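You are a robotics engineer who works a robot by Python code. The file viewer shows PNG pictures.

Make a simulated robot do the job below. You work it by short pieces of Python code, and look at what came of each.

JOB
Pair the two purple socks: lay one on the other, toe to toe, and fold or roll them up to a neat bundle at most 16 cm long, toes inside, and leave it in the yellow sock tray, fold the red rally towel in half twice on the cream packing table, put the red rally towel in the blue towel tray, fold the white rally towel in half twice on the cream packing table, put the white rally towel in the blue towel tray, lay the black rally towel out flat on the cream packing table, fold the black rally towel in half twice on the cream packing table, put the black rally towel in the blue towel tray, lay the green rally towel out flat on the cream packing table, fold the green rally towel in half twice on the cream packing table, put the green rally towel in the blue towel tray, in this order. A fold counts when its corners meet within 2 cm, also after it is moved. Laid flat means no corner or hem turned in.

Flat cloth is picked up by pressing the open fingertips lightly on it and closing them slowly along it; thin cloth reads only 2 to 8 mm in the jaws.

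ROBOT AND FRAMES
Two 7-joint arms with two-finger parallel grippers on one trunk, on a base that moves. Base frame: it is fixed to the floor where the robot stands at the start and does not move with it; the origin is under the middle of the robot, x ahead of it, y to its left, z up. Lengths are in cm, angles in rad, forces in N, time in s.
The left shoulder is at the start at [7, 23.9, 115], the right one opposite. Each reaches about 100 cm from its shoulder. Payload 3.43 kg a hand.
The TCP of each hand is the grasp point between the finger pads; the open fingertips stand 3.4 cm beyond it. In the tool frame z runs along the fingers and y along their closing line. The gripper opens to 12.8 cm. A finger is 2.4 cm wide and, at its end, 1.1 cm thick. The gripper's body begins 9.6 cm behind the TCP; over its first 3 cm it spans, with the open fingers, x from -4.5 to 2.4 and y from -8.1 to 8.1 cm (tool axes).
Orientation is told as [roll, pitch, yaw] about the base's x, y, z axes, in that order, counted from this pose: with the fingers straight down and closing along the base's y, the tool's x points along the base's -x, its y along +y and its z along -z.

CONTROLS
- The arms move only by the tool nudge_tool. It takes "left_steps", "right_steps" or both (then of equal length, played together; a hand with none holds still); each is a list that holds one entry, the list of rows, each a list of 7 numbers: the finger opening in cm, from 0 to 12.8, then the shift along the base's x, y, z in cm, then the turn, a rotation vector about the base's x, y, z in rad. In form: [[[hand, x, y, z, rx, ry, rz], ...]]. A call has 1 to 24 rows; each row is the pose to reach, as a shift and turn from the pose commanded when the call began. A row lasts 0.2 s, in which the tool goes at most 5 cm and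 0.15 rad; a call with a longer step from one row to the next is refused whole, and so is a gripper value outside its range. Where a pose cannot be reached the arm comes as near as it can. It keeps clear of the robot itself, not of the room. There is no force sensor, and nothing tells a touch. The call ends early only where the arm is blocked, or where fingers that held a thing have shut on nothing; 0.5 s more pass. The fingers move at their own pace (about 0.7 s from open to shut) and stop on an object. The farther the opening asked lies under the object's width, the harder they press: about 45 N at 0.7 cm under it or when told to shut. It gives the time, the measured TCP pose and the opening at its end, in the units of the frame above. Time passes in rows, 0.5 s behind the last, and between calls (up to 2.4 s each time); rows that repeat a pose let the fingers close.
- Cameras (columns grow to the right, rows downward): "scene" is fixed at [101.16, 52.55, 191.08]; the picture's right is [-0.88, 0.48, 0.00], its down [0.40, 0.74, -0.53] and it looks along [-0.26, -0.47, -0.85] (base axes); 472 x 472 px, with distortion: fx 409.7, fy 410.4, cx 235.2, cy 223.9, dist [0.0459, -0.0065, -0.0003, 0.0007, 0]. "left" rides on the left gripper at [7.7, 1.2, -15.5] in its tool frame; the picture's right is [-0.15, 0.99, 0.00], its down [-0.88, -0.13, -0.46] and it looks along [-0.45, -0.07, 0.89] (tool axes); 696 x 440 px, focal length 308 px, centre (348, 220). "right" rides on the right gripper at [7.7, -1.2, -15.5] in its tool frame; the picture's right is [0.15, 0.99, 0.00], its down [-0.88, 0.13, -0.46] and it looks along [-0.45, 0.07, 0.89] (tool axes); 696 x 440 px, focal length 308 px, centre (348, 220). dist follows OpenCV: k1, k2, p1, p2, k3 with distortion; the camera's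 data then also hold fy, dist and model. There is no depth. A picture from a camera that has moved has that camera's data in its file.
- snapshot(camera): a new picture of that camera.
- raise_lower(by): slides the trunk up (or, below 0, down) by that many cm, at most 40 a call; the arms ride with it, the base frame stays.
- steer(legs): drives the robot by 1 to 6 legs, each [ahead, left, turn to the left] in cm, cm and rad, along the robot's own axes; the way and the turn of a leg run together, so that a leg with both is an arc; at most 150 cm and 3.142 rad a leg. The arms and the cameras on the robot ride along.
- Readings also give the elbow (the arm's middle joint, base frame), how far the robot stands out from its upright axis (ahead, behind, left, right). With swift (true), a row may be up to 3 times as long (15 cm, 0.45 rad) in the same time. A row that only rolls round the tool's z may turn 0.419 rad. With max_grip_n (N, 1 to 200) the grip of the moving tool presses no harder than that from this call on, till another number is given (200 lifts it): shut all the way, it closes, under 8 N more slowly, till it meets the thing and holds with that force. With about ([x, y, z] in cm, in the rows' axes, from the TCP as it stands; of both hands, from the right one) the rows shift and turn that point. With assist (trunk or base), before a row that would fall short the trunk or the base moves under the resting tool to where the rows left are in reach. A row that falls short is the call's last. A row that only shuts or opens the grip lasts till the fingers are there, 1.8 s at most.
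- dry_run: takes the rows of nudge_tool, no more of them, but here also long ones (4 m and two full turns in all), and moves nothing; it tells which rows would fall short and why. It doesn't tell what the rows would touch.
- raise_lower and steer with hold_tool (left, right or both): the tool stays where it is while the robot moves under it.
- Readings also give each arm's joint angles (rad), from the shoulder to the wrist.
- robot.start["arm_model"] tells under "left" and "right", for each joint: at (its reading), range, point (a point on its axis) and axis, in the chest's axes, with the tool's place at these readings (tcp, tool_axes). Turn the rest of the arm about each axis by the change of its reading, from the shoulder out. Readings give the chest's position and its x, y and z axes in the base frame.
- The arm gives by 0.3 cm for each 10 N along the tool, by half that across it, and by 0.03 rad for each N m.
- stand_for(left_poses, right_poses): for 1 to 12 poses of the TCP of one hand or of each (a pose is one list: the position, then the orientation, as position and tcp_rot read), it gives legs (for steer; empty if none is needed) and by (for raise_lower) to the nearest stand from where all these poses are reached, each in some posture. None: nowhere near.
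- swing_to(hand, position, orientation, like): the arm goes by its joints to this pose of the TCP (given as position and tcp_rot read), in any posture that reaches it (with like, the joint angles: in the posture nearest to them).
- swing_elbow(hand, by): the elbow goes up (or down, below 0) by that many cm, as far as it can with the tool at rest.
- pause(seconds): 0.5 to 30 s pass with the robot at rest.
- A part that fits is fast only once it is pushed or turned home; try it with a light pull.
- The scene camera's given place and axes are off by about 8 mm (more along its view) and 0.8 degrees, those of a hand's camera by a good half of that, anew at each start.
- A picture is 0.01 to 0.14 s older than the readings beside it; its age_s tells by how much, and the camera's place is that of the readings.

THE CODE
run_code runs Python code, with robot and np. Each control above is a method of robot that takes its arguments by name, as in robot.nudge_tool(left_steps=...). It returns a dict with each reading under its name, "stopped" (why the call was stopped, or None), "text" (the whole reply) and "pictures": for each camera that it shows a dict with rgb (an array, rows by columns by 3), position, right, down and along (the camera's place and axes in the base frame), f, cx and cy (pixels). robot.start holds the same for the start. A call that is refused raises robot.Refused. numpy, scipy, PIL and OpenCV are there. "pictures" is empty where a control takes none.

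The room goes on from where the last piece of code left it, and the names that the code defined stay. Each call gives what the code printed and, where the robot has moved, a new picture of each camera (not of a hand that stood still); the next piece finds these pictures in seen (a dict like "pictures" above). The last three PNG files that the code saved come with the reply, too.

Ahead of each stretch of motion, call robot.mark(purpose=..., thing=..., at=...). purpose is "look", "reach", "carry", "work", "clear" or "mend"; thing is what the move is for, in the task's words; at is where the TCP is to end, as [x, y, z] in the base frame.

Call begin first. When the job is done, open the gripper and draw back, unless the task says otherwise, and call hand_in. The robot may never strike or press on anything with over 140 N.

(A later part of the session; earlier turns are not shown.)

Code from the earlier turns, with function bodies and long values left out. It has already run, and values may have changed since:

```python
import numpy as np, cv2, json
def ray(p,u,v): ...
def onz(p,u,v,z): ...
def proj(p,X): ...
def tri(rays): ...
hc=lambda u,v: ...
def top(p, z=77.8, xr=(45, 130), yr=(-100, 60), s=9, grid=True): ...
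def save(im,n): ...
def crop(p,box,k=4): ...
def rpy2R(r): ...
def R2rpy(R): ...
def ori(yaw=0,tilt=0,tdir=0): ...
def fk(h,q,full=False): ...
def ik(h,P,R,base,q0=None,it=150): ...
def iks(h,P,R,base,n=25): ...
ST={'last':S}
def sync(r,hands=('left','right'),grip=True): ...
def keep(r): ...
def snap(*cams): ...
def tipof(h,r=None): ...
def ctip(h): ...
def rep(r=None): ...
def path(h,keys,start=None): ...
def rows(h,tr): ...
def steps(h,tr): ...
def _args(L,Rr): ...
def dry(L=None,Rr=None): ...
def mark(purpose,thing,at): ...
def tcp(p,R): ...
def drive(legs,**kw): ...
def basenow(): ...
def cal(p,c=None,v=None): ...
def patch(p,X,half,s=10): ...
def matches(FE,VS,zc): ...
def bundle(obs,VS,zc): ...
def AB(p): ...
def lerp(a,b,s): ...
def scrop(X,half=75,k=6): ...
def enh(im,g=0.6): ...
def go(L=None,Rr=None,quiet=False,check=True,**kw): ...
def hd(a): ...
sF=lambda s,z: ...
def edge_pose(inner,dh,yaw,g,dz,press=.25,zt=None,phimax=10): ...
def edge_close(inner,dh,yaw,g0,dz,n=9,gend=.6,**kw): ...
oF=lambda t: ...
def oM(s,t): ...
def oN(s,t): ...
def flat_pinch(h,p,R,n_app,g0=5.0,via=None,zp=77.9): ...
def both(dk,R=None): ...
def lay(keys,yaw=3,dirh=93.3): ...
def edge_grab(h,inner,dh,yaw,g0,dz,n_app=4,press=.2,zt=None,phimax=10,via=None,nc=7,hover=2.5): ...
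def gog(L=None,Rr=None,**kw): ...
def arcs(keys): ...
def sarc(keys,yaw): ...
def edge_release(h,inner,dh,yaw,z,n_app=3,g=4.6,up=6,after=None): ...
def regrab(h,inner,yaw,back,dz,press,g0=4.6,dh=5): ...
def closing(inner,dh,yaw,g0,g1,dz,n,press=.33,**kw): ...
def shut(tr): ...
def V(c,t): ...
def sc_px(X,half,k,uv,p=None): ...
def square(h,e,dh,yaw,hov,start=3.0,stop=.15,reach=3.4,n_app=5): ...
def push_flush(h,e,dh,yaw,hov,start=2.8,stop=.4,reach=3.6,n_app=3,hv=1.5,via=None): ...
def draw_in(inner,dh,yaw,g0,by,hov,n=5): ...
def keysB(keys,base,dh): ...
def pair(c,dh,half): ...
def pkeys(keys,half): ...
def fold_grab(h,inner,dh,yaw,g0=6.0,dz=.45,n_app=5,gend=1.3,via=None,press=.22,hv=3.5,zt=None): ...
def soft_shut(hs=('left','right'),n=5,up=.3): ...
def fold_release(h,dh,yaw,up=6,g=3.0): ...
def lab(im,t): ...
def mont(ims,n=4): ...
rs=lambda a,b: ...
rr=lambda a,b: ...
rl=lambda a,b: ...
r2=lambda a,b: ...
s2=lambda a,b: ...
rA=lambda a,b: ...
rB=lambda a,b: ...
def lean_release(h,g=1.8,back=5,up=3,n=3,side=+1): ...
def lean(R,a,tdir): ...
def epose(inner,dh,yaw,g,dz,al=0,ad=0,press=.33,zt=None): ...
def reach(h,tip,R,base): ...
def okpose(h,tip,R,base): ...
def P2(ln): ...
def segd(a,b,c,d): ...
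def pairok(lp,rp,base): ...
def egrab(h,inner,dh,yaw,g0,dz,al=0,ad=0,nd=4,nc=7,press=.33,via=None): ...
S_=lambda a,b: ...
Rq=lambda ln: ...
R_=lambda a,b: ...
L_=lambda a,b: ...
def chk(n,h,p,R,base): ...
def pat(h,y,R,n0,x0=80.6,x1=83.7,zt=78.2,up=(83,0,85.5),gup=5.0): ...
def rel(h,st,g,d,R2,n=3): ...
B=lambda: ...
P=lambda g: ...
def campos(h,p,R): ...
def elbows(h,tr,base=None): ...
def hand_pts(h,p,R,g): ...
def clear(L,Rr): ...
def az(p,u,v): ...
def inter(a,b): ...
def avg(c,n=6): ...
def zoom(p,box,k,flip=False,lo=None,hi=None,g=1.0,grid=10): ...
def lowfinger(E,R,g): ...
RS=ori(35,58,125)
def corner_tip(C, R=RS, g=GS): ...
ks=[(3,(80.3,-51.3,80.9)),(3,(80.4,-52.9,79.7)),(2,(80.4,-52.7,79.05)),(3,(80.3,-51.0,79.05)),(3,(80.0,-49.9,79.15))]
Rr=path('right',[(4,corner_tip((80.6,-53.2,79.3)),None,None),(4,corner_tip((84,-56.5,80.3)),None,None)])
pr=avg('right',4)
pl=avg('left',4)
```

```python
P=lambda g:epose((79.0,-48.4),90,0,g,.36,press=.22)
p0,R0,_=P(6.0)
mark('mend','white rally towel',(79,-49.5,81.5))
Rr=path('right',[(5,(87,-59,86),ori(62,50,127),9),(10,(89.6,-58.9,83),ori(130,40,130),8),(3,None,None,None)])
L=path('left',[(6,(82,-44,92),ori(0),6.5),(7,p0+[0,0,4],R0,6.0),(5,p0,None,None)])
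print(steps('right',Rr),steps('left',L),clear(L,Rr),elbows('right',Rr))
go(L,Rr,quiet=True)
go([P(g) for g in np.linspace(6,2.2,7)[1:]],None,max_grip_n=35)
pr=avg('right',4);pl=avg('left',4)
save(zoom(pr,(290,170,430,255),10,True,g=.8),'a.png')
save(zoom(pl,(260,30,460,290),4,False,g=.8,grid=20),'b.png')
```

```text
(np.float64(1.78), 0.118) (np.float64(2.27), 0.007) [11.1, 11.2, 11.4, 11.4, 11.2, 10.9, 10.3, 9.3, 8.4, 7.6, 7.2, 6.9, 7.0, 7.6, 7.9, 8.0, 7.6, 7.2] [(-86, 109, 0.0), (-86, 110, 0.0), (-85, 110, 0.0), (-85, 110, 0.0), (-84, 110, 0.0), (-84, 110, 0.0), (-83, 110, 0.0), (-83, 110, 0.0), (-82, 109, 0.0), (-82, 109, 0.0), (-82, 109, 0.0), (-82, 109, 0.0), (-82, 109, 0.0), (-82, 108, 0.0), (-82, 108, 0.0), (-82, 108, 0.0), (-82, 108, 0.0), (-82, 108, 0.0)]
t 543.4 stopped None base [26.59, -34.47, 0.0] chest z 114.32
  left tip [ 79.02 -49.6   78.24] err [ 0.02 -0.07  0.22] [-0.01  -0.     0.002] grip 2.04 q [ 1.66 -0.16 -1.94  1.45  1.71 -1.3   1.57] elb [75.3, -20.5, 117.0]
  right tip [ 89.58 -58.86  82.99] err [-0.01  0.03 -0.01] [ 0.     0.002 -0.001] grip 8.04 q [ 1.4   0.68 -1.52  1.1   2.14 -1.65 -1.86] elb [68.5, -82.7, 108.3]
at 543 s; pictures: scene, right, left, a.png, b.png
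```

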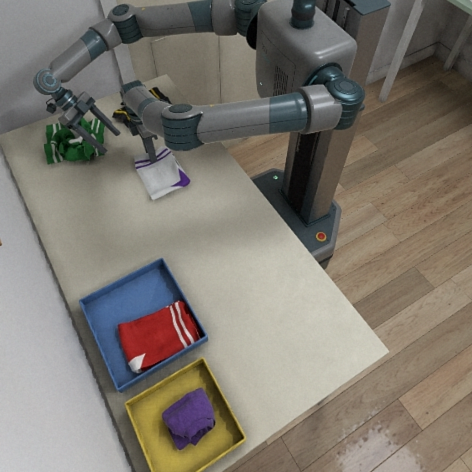

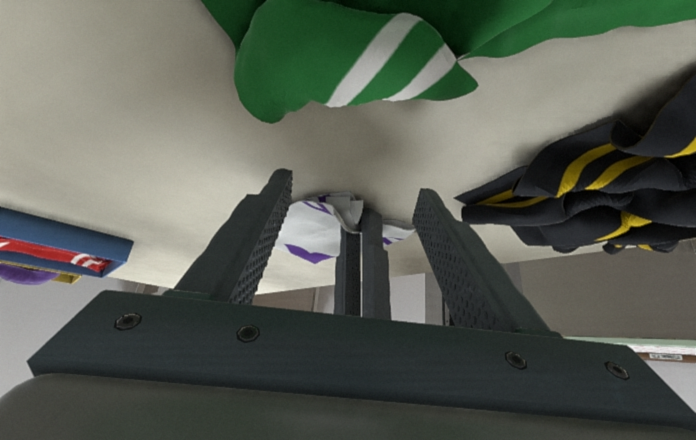

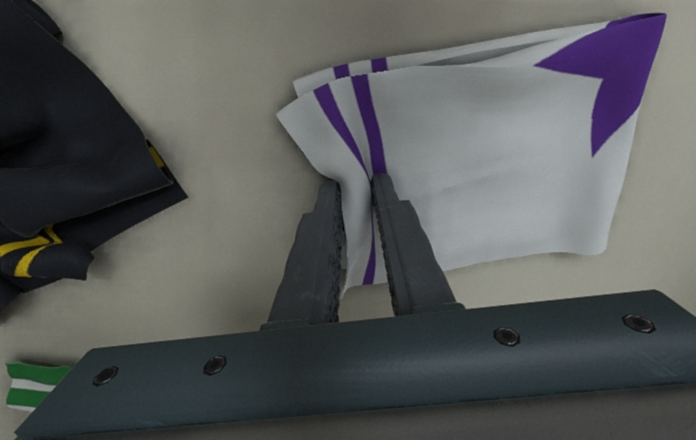

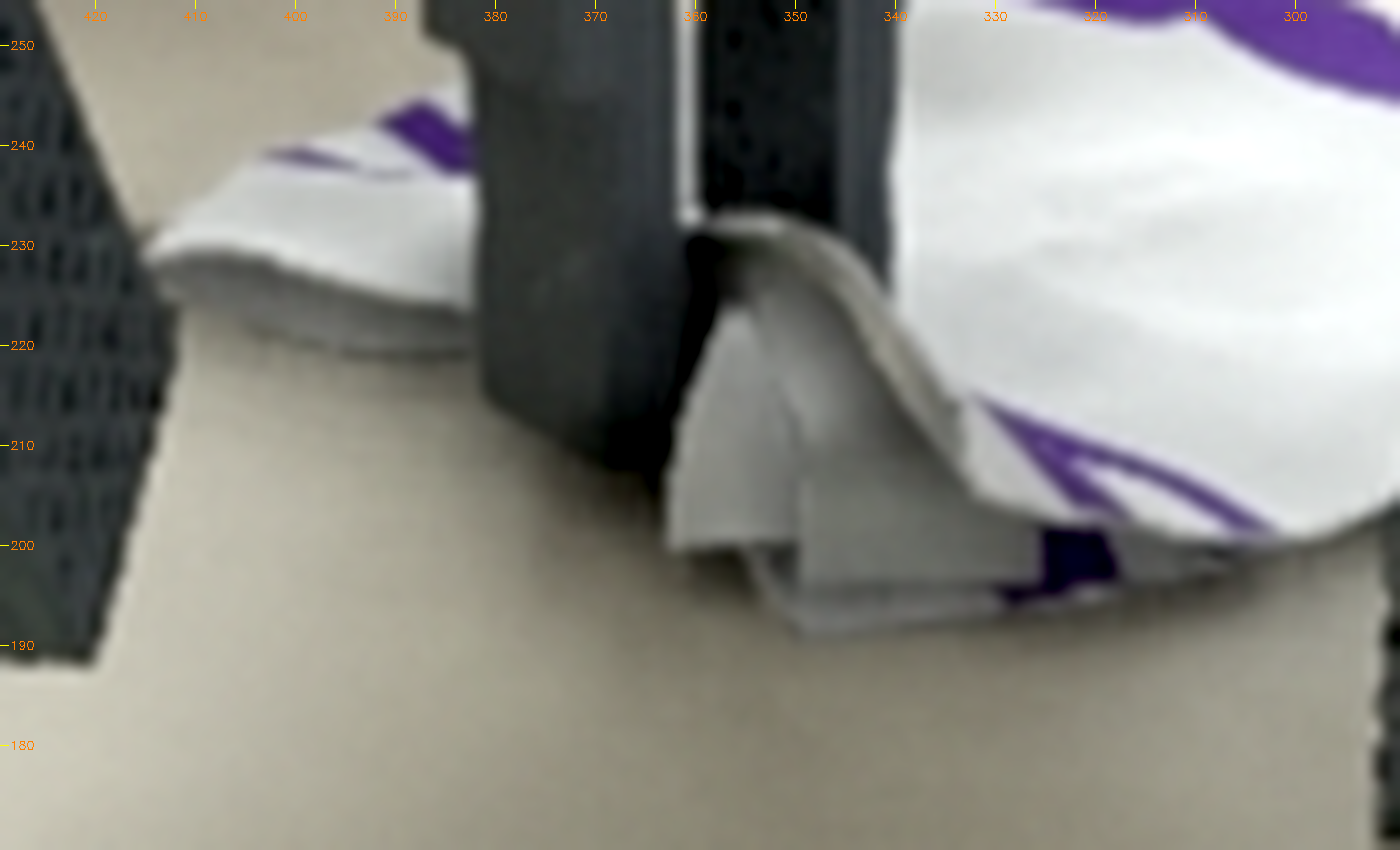

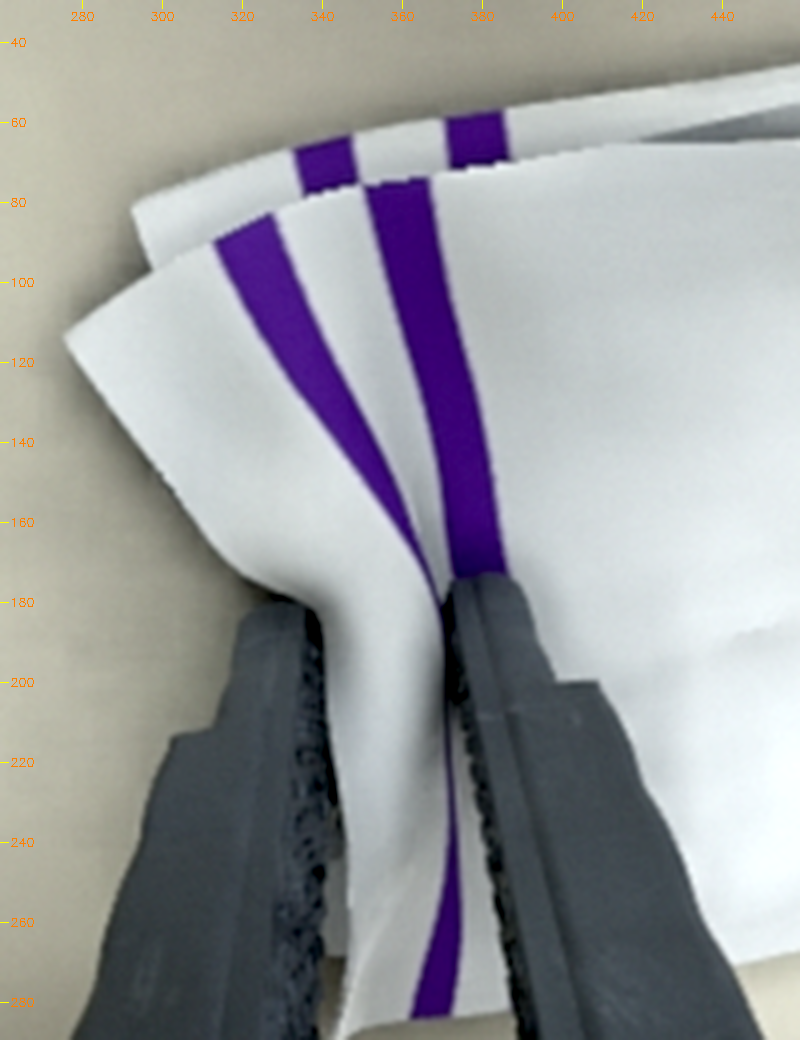

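```python
mark('mend','white rally towel',(79,-48.4,86))
L=[P(1.7),P(1.2),P(.8)];p,R,_=L[-1]
L+=[(p,R,0.0),(p+[0,0,.05],R,0.0),(p+[0,0,.3],R,0.0)]
L+=path('left',[(5,(79,-48.3,82.5),ori(0,8,90),0.0)],start=L[-1])
go(L,None,max_grip_n=35)
pr=avg('right',4);pl=avg('left',4)
save(zoom(pr,(280,175,430,285),9,True,g=.8),'a.png')
save(zoom(pl,(240,30,460,290),4,False,g=.8,grid=20),'b.png')
```

```text
t 546.5 stopped None base [26.59, -34.47, 0.0] chest z 114.3
  left tip [ 78.98 -48.21  82.51] err [-0.03  0.08  0.01] [ 0.003 -0.002  0.   ] grip 0.66 q [ 1.73 -0.15 -1.91  1.48  1.77 -1.37  1.57] elb [75.1, -19.9, 120.1]
  right tip [ 89.6  -58.87  83.  ] err [ 0.01  0.02 -0.  ] [ 0.     0.002 -0.003] grip 8.04 q [ 1.4   0.68 -1.52  1.1   2.14 -1.65 -1.86] elb [68.5, -82.7, 108.3]
at 546 s; pictures: scene, left, a.png, b.png
```

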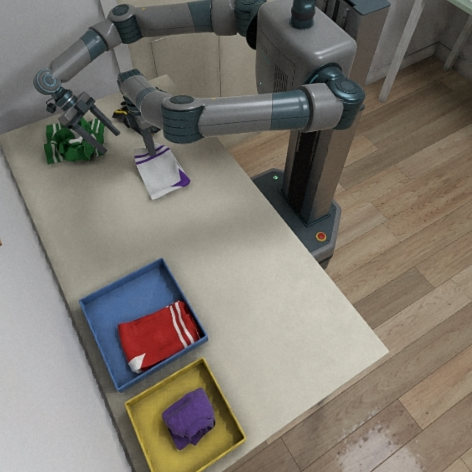

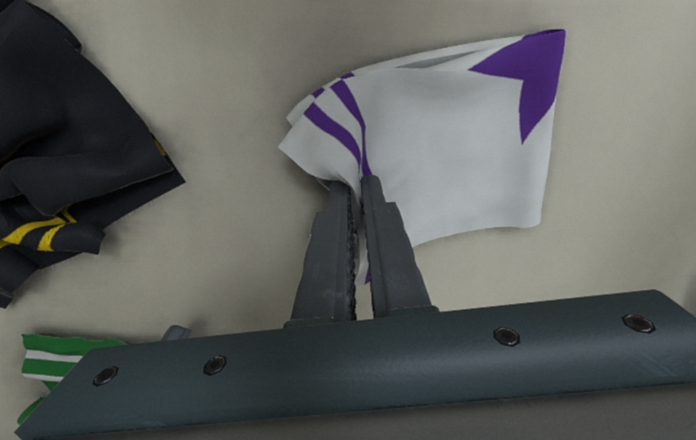

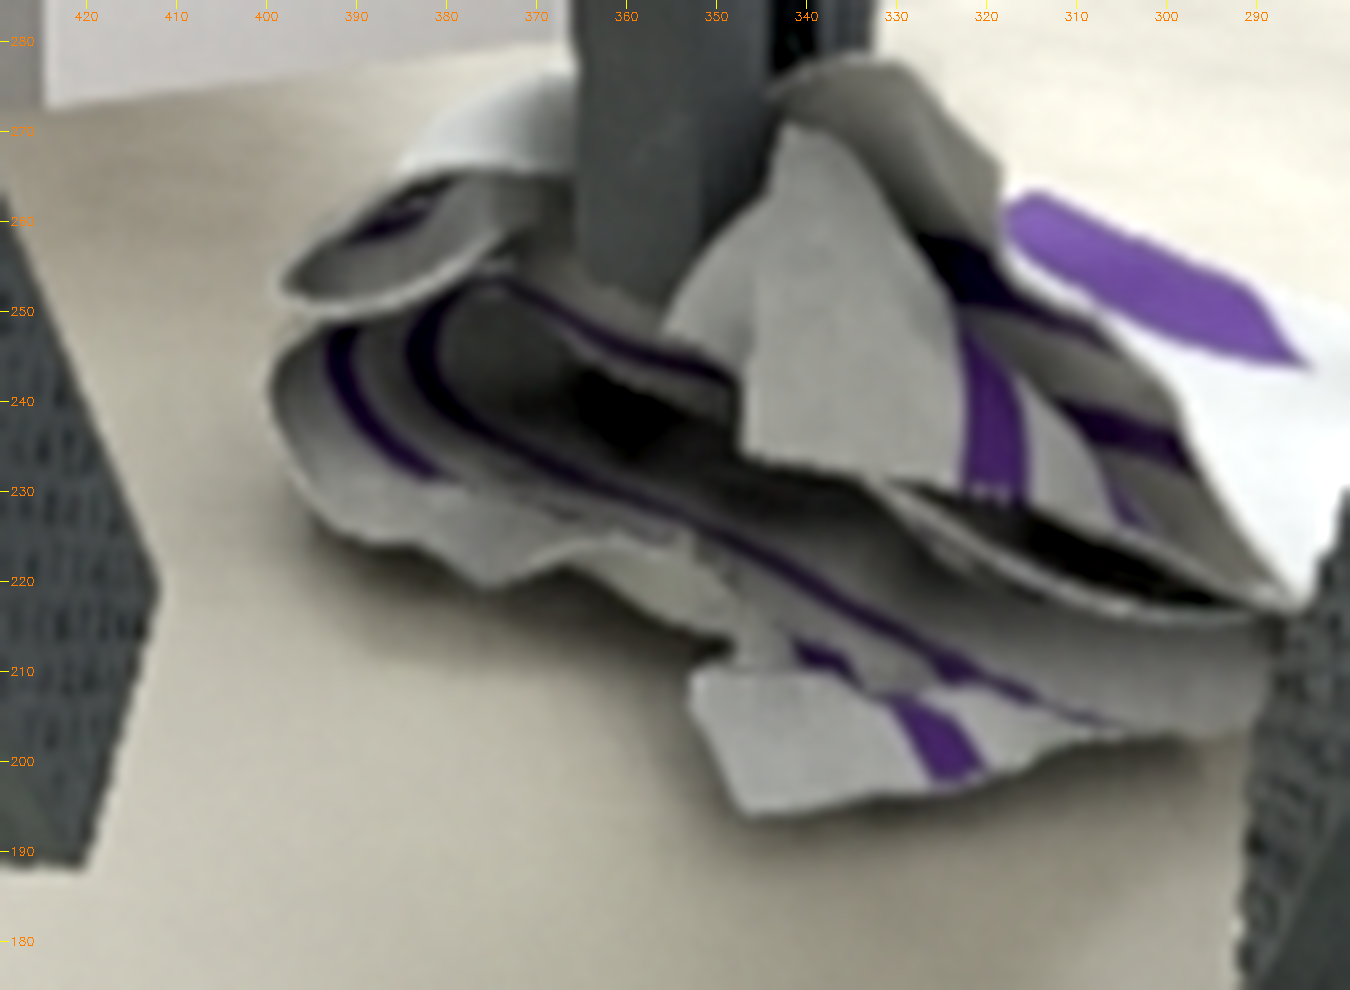

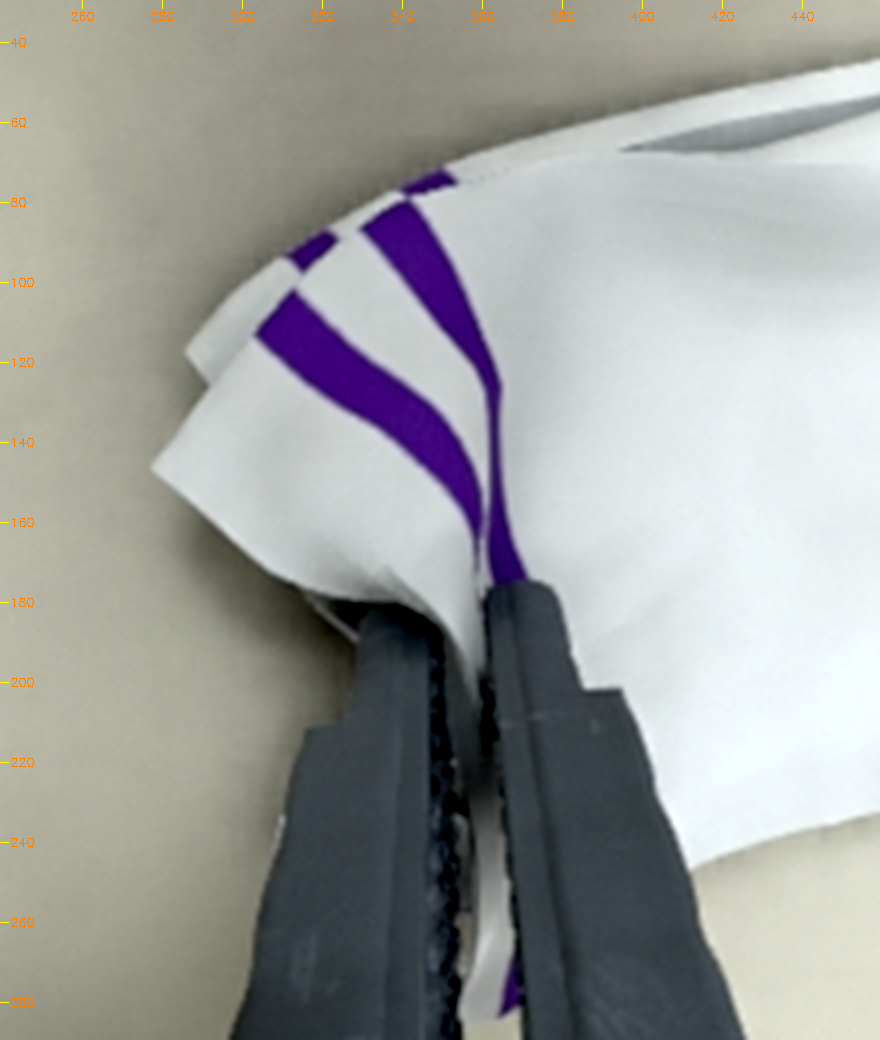

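```python
mark('mend','white rally towel',(79.2,-49.6,83))
L=path('left',[(3,(80.2,-48.4,81.0),ori(0,12,90),None),(3,(79.1,-48.5,79.5),ori(0,15,90),None)])
p,R,_=L[-1]
L+=path('left',[(4,p+[0,-1.2,.0],None,4.2),(4,p+[0,-1.8,5],ori(0,8,90),5.5)],start=L[-1])
go(L,None,max_grip_n=35)
pr=avg('right',4);pl=avg('left',4)
save(zoom(pr,(280,170,430,260),9,True,g=.8),'a.png')
save(enh(top(cal(pl),78.9,xr=(66,90),yr=(-58,-28),s=30),.8),'b.png')
save(enh(top(cal(ST['scene']),78.9,xr=(66,90),yr=(-58,-24),s=30),.8),'c.png')
```

```text
t 549.7 stopped None base [26.59, -34.47, 0.0] chest z 114.33
  left tip [ 79.07 -50.25  84.5 ] err [-0.02  0.05  0.  ] [ 0.     0.002 -0.   ] grip 5.52 q [ 1.75 -0.18 -1.87  1.42  1.8  -1.41  1.55] elb [74.6, -21.5, 120.7]
  right tip [ 89.6  -58.85  82.98] err [ 0.01  0.04 -0.02] [ 0.     0.002 -0.001] grip 8.04 q [ 1.4   0.68 -1.52  1.1   2.14 -1.65 -1.86] elb [68.5, -82.7, 108.3]
at 550 s; pictures: scene, left, a.png, b.png, c.png
```

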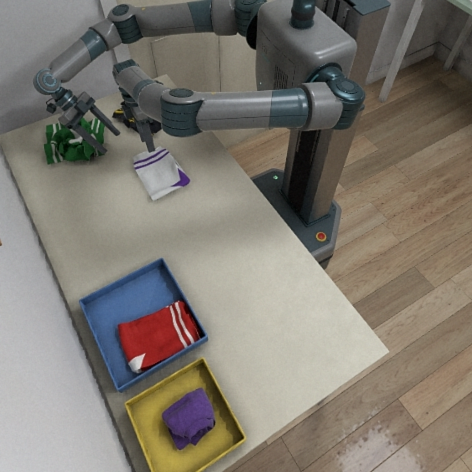

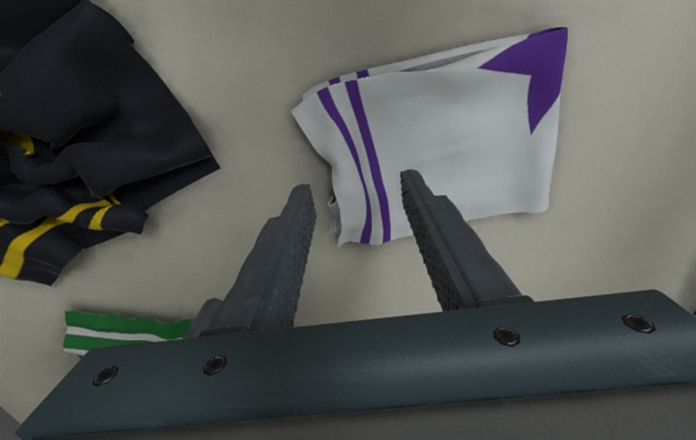

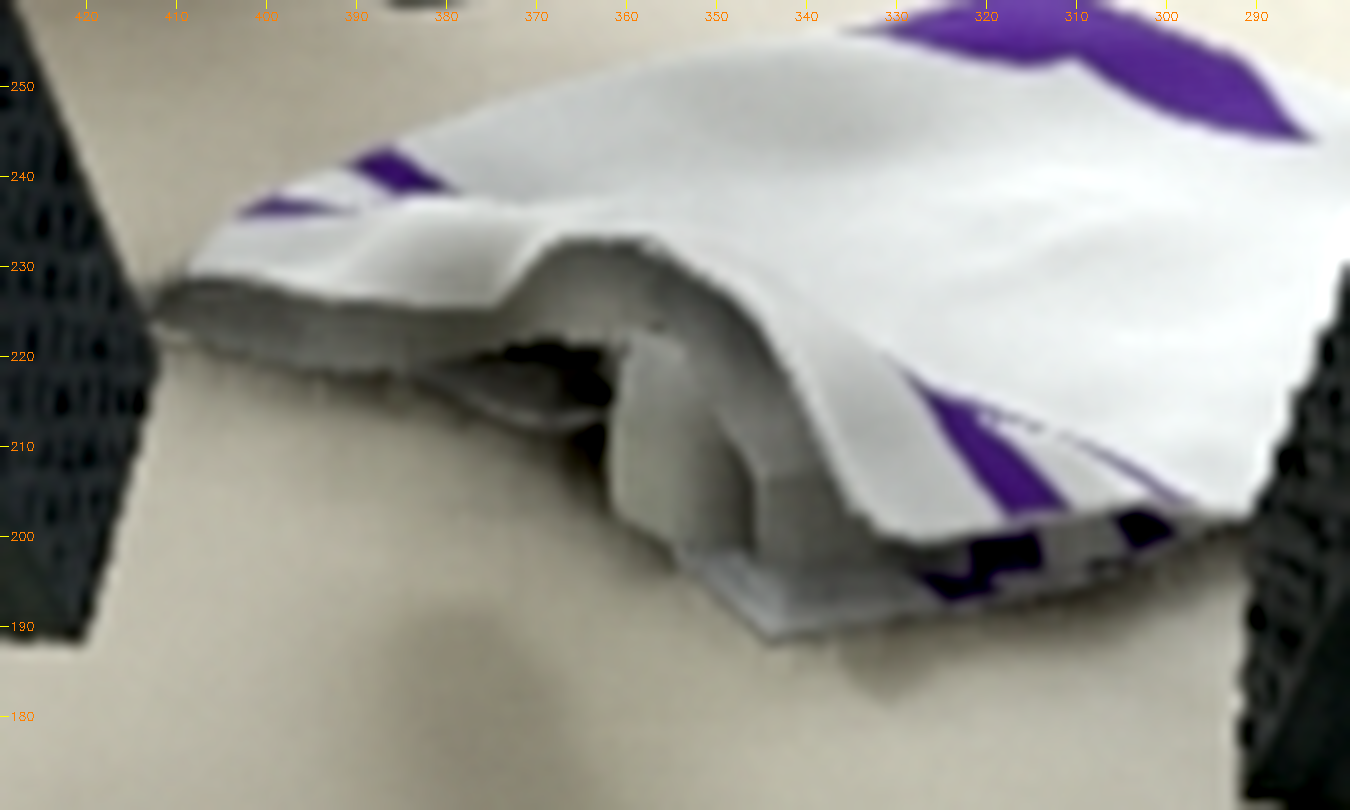

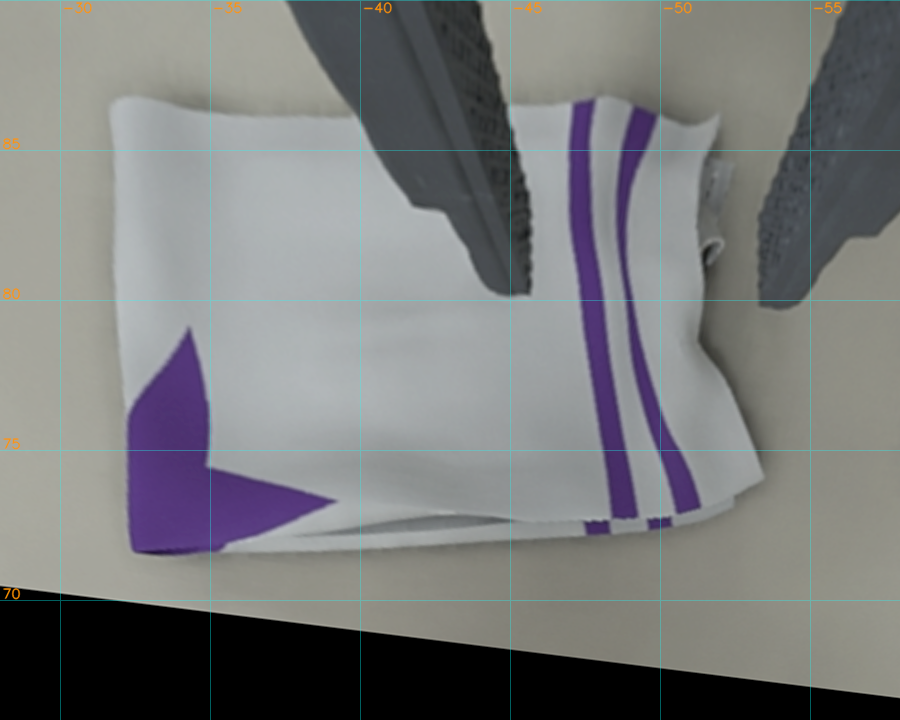

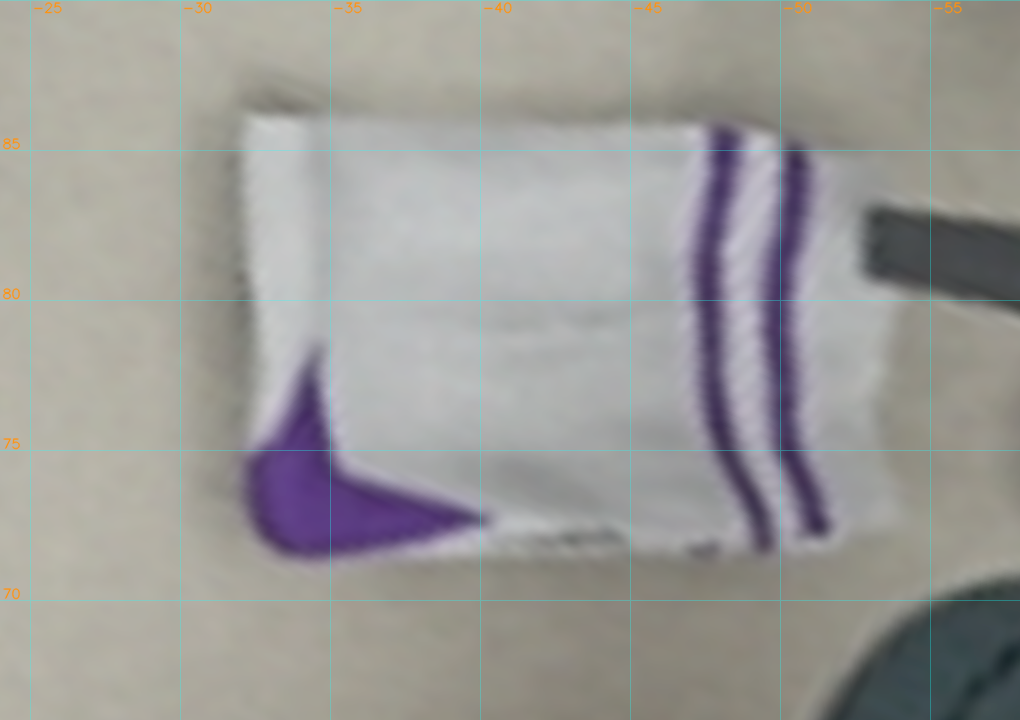

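```python
mark('reach','white rally towel',(72,-37,86))
AT=5
PL=lambda g,inn=(74.6,-37.0):epose(inn,0,-90,g,.36,AT,-90,press=.28)
PR=lambda g,inn=(75.1,-49.5):epose(inn,0,90,g,.36,AT,90,press=.28)
pl_,Rl_,_=PL(5.6);pr_,Rr_,_=PR(5.6)
L=path('left',[(6,(76,-38,87),lean(ori(-40),3,-90),5.6),(7,pl_+[0,0,5.5],Rl_,5.6),(3,None,None,None)])
Rr=path('right',[(7,(84,-56,87),ori(112,22,120),7),(9,pr_+[0,0,5.5],Rr_,5.6)])
print(steps('left',L),steps('right',Rr),clear(L,Rr),elbows('right',Rr))
go(L,Rr)
pr=avg('right',3);pl=avg('left',3);snap('scene')
save(np.hstack([enh(top(cal(pl),78.8,xr=(66,90),yr=(-56,-28),s=30),.8),enh(top(cal(pr),78.8,xr=(66,90),yr=(-58,-30),s=30),1.0)]),'a.png')
save(zoom(pr,(180,90,420,250),5,False,g=1,grid=20),'b.png')
```

```text
(np.float64(3.16), 0.125) (np.float64(2.08), 0.062) [9.6, 11.3, 12.9, 14.2, 14.9, 15.1, 14.5, 14.2, 14.0, 13.8, 13.0, 11.5, 9.4, 8.2, 7.2, 5.7] [(-84, 109, 0.0), (-85, 110, 0.0), (-86, 111, 0.0), (-87, 112, 0.0), (-87, 113, 0.0), (-88, 113, 0.0), (-88, 114, 0.0), (-88, 114, 0.0), (-89, 115, 0.0), (-89, 115, 0.0), (-89, 115, 0.0), (-88, 115, 0.0), (-88, 116, 0.0), (-87, 116, 0.0), (-86, 116, 0.0), (-85, 115, 0.0)]
t 553.4 stopped None base [26.59, -34.47, 0.0] chest z 114.3
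  left tip [ 71.81 -36.88  83.57] err [0.02 0.12 0.07] [-0.002  0.003 -0.002] grip 5.52 q [ 1.73  0.26 -1.86  2.12  1.5  -1.21  0.29] elb [75.4, -2.4, 120.2]
  right tip [ 72.28 -49.42  83.57] err [-0.02  0.07  0.07] [ 0.004 -0.     0.   ] grip 5.64 q [ 1.62  0.74 -1.75  2.32  1.44 -1.35  0.02] elb [67.2, -85.1, 115.4]
at 553 s; pictures: scene, right, left, a.png, b.png
```

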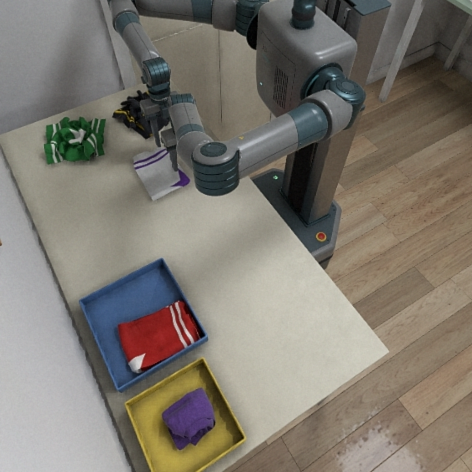

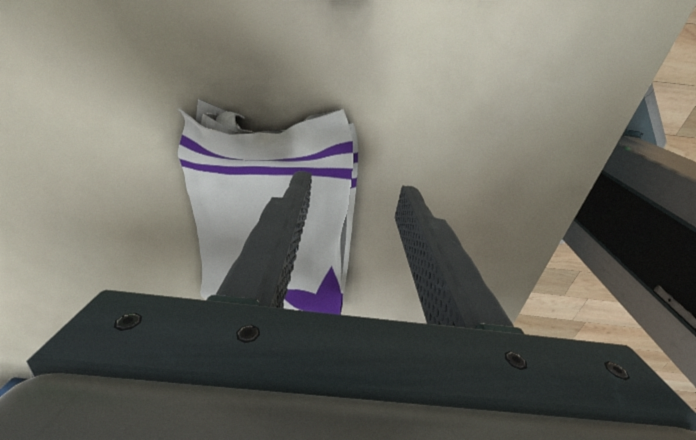

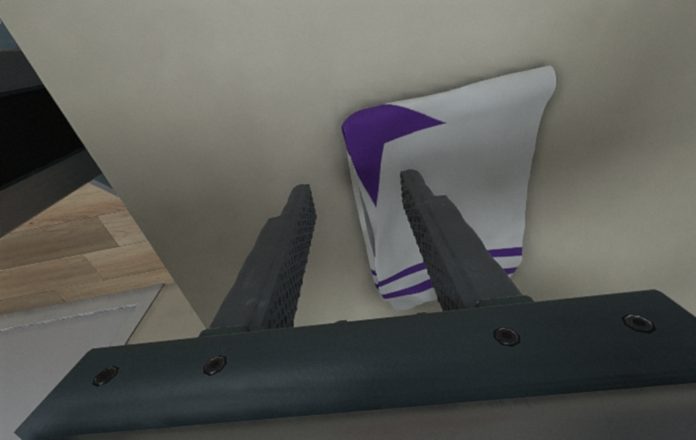

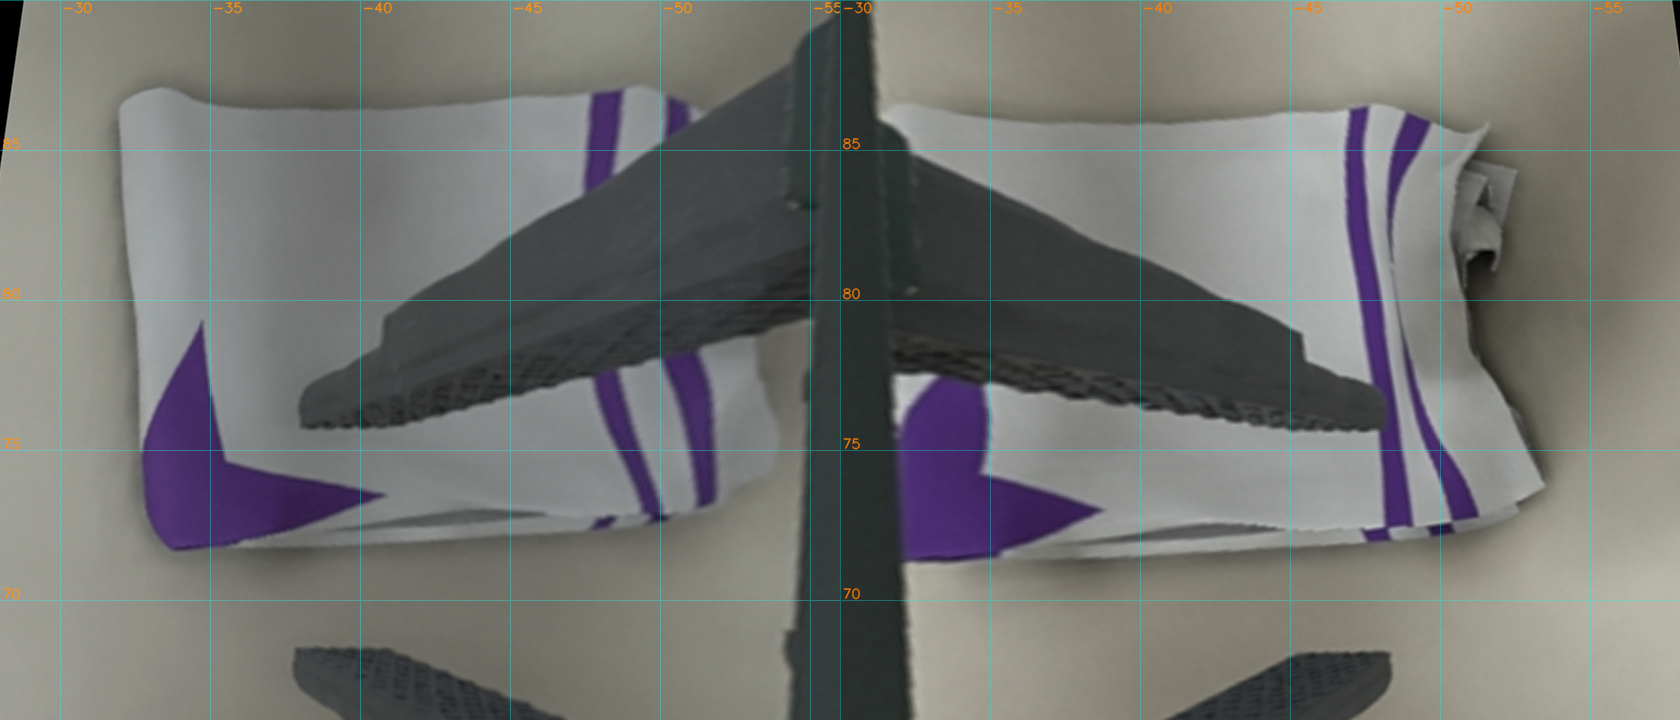

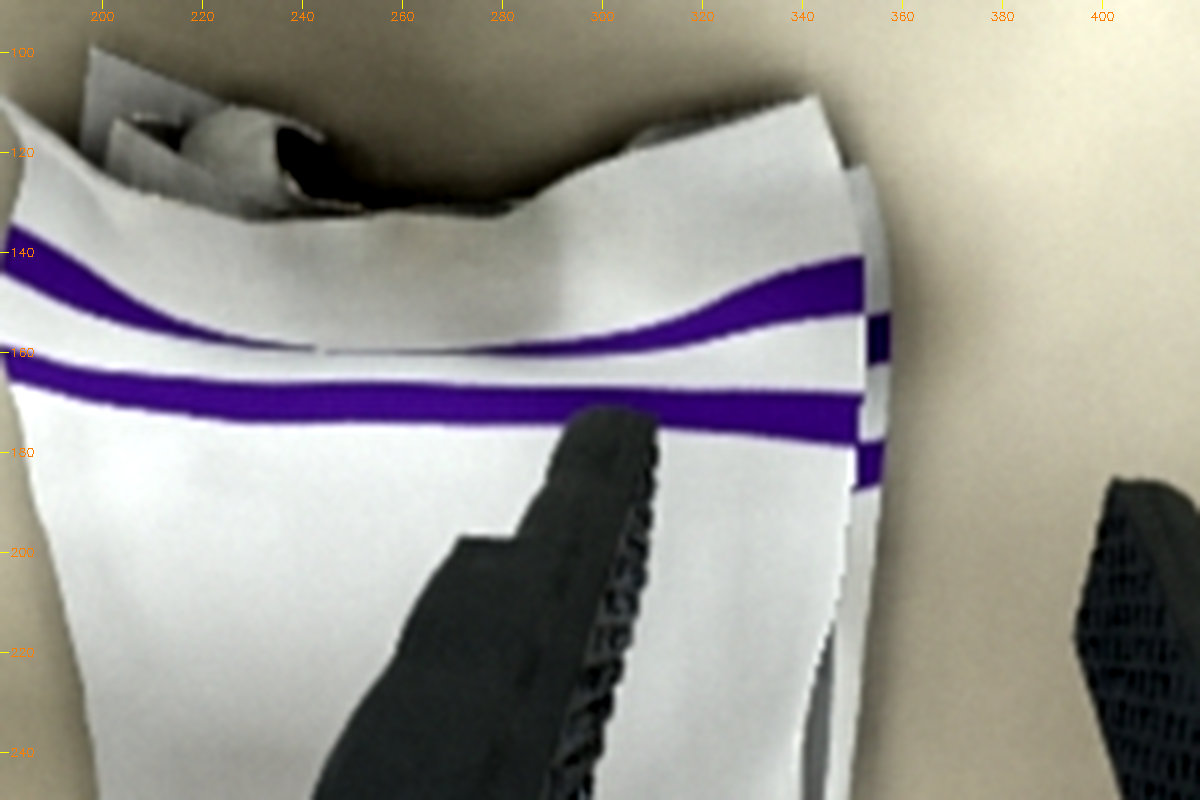

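```python
mark('reach','white rally towel',(74.3,-36.3,81.5))
PL=lambda g,inn=(74.7,-36.6):epose(inn,0,-90,g,.36,AT,-90,press=.28)
PR=lambda g,inn=(75.2,-48.8):epose(inn,0,90,g,.36,AT,90,press=.28)
def pinch(h,P,g0,g1=1.3,nd=5,nc=8):
    p0,R0,_=P(g0)
    return path(h,[(nd,p0,R0,g0)])+[P(g) for g in np.linspace(g0,g1,nc+1)[1:]]
L=pinch('left',PL,5.6);Rr=pinch('right',PR,5.6)
print(clear(L,Rr))
go(L,Rr,max_grip_n=35)
pr=avg('right',3);pl=avg('left',3)
save(np.hstack([zoom(pl,(250,80,470,260),4,False,g=1,grid=20),zoom(pr,(210,80,430,260),4,False,g=1,grid=20)]),'a.png')
```

```text
[5.7, 5.6, 5.6, 5.5, 5.4, 5.4, 5.4, 5.4, 5.4, 5.4, 5.4, 5.3, 5.3]
!! t: 557.5
left_position: [73.35, -36.29, 81.72]
left_tcp_rot: [0.136, -0.087, -1.571]
left_grip_width: 1.2
left_joint angles: [1.653, 0.25, -1.932, 2.11, 1.29, -1.199, 0.358]
left_elbow: [75.8, -2.9, 116.6]
right_position: [73.88, -48.87, 81.71]
right_tcp_rot: [-0.145, -0.091, 1.567]
right_grip_width: 1.14
right_joint angles: [1.529, 0.71, -1.819, 2.293, 1.204, -1.307, 0.08]
right_elbow: [68.1, -84.0, 112.0]
left joints allow a turn about the tool's z of: [3.665, -2.967]
right joints allow a turn about the tool's z of: [3.142, -3.316]
trunk travel left (down, up): [-62.3, 31.7]
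robot x, y, heading: [26.61, -34.48, 0.0]
stands out: [56.0, 30.0, 39.0, 57.0]
chest position: [27.04, -34.56, 114.22]
chest axes: [[1.0, 0.0001, -0.0038], [-0.0001, 1.0, 0.0008], [0.0038, -0.0008, 1.0]]
stopped in row 13 (right hand): the held thing left the tool; the commanded pose is now the measured one
t 557.5 stopped stopped in row 13 (right hand): the held thing left the tool; the commanded pose is now the measured one base [26.61, -34.48, 0.0] chest z 114.22
  left tip [ 73.81 -36.58  78.36] err [-0.2   0.02  0.32] [ 0.     0.013 -0.001] grip 1.2 q [ 1.65  0.25 -1.93  2.11  1.29 -1.2   0.36] elb [75.8, -2.9, 116.6]
  right tip [ 74.37 -48.57  78.36] err [-0.17  0.22  0.31] [ 0.004  0.004 -0.003] grip 1.14 q [ 1.53  0.71 -1.82  2.29  1.2  -1.31  0.08] elb [68.1, -84.0, 112.0]
Traceback (most recent call last):
  File "code189", line 9, in <module>
    go(L,Rr,max_grip_n=35)
    ~~^^^^^^^^^^^^^^^^^^^^
  File "code19", line 18, in go
    print('!!',r['text']);rep(r);raise RuntimeError('stopped/off: %s %.1f'%(r['stopped'],off))
                                 ^^^^^^^^^^^^^^^^^^^^^^^^^^^^^^^^^^^^^^^^^^^^^^^^^^^^^^^^^^^^^
RuntimeError: stopped/off: stopped in row 13 (right hand): the held thing left the tool; the commanded pose is now the measured one 0.4
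at 557 s; pictures: scene, right, left
```

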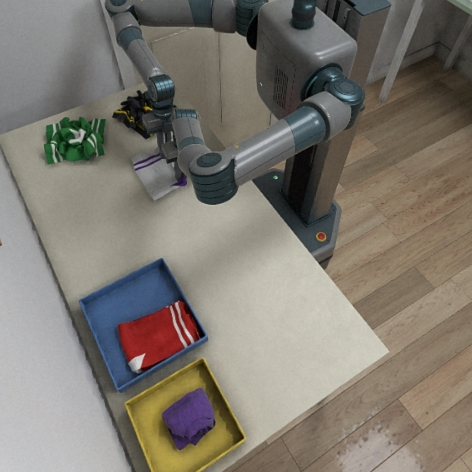

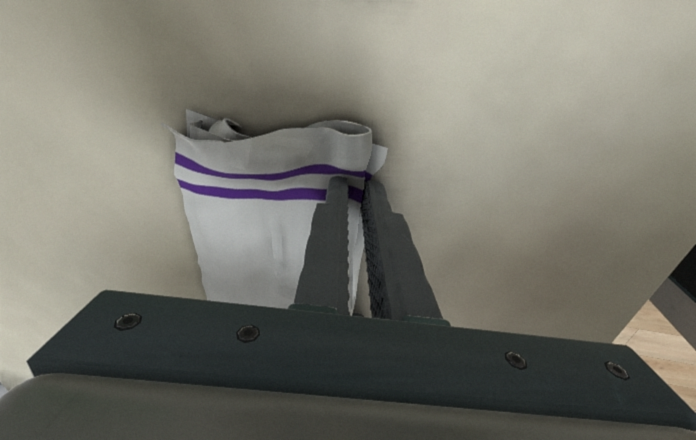

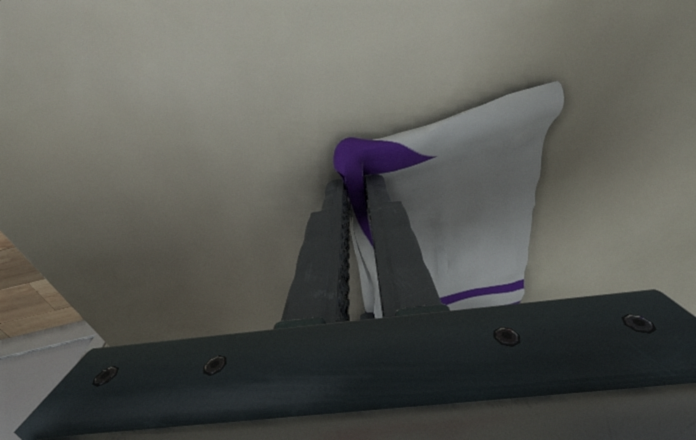

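```python
sync(ST['last'],grip=True)
pr=avg('right',3);pl=avg('left',3)
save(np.hstack([zoom(pl,(290,110,430,300),6,False,g=1,grid=20),zoom(pr,(280,100,420,290),6,False,g=1,grid=20)]),'a.png')
```

```text
at 557 s; pictures: a.png
```

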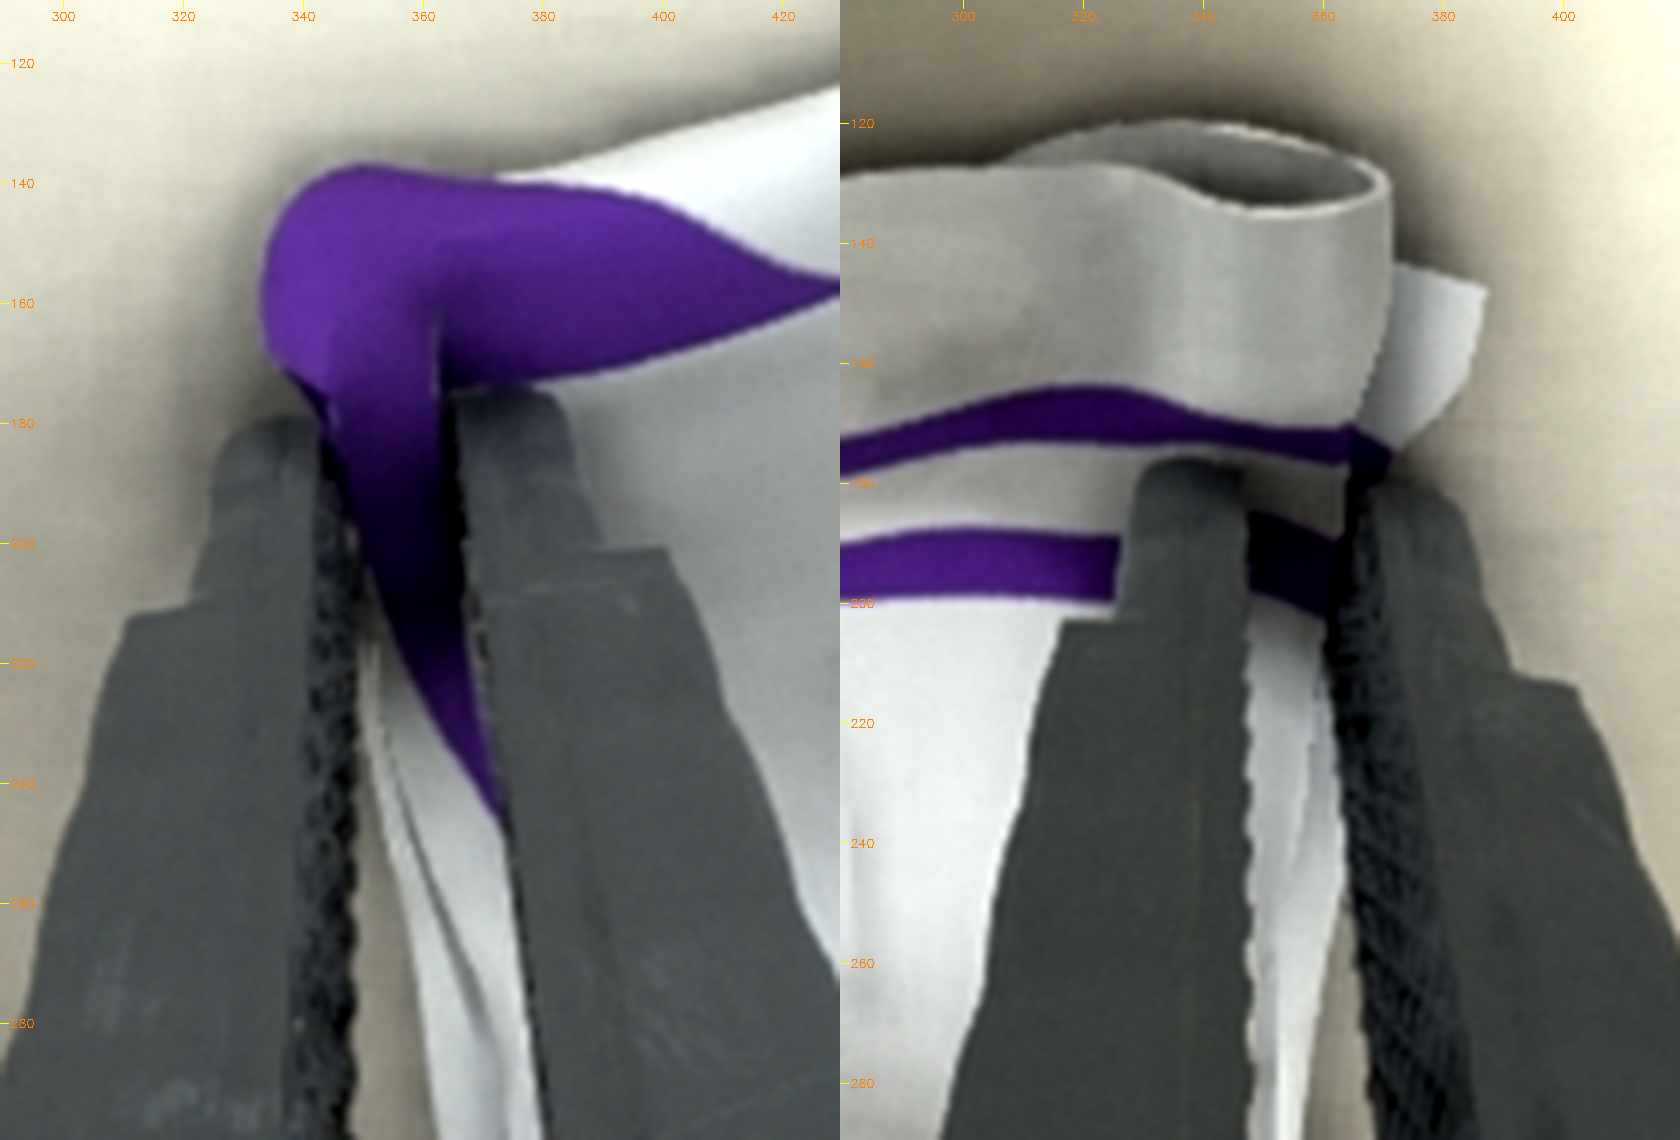

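```python
snap('scene')
save(np.hstack([enh(top(cal(pl),78.8,xr=(66,92),yr=(-56,-28),s=30),.8),enh(top(cal(pr),78.8,xr=(66,92),yr=(-58,-30),s=30),1.0)]),'a.png')
save(zoom(pr,(160,90,420,250),5,False,g=1,grid=20),'b.png')
```

```text
at 557 s; pictures: a.png, b.png
```

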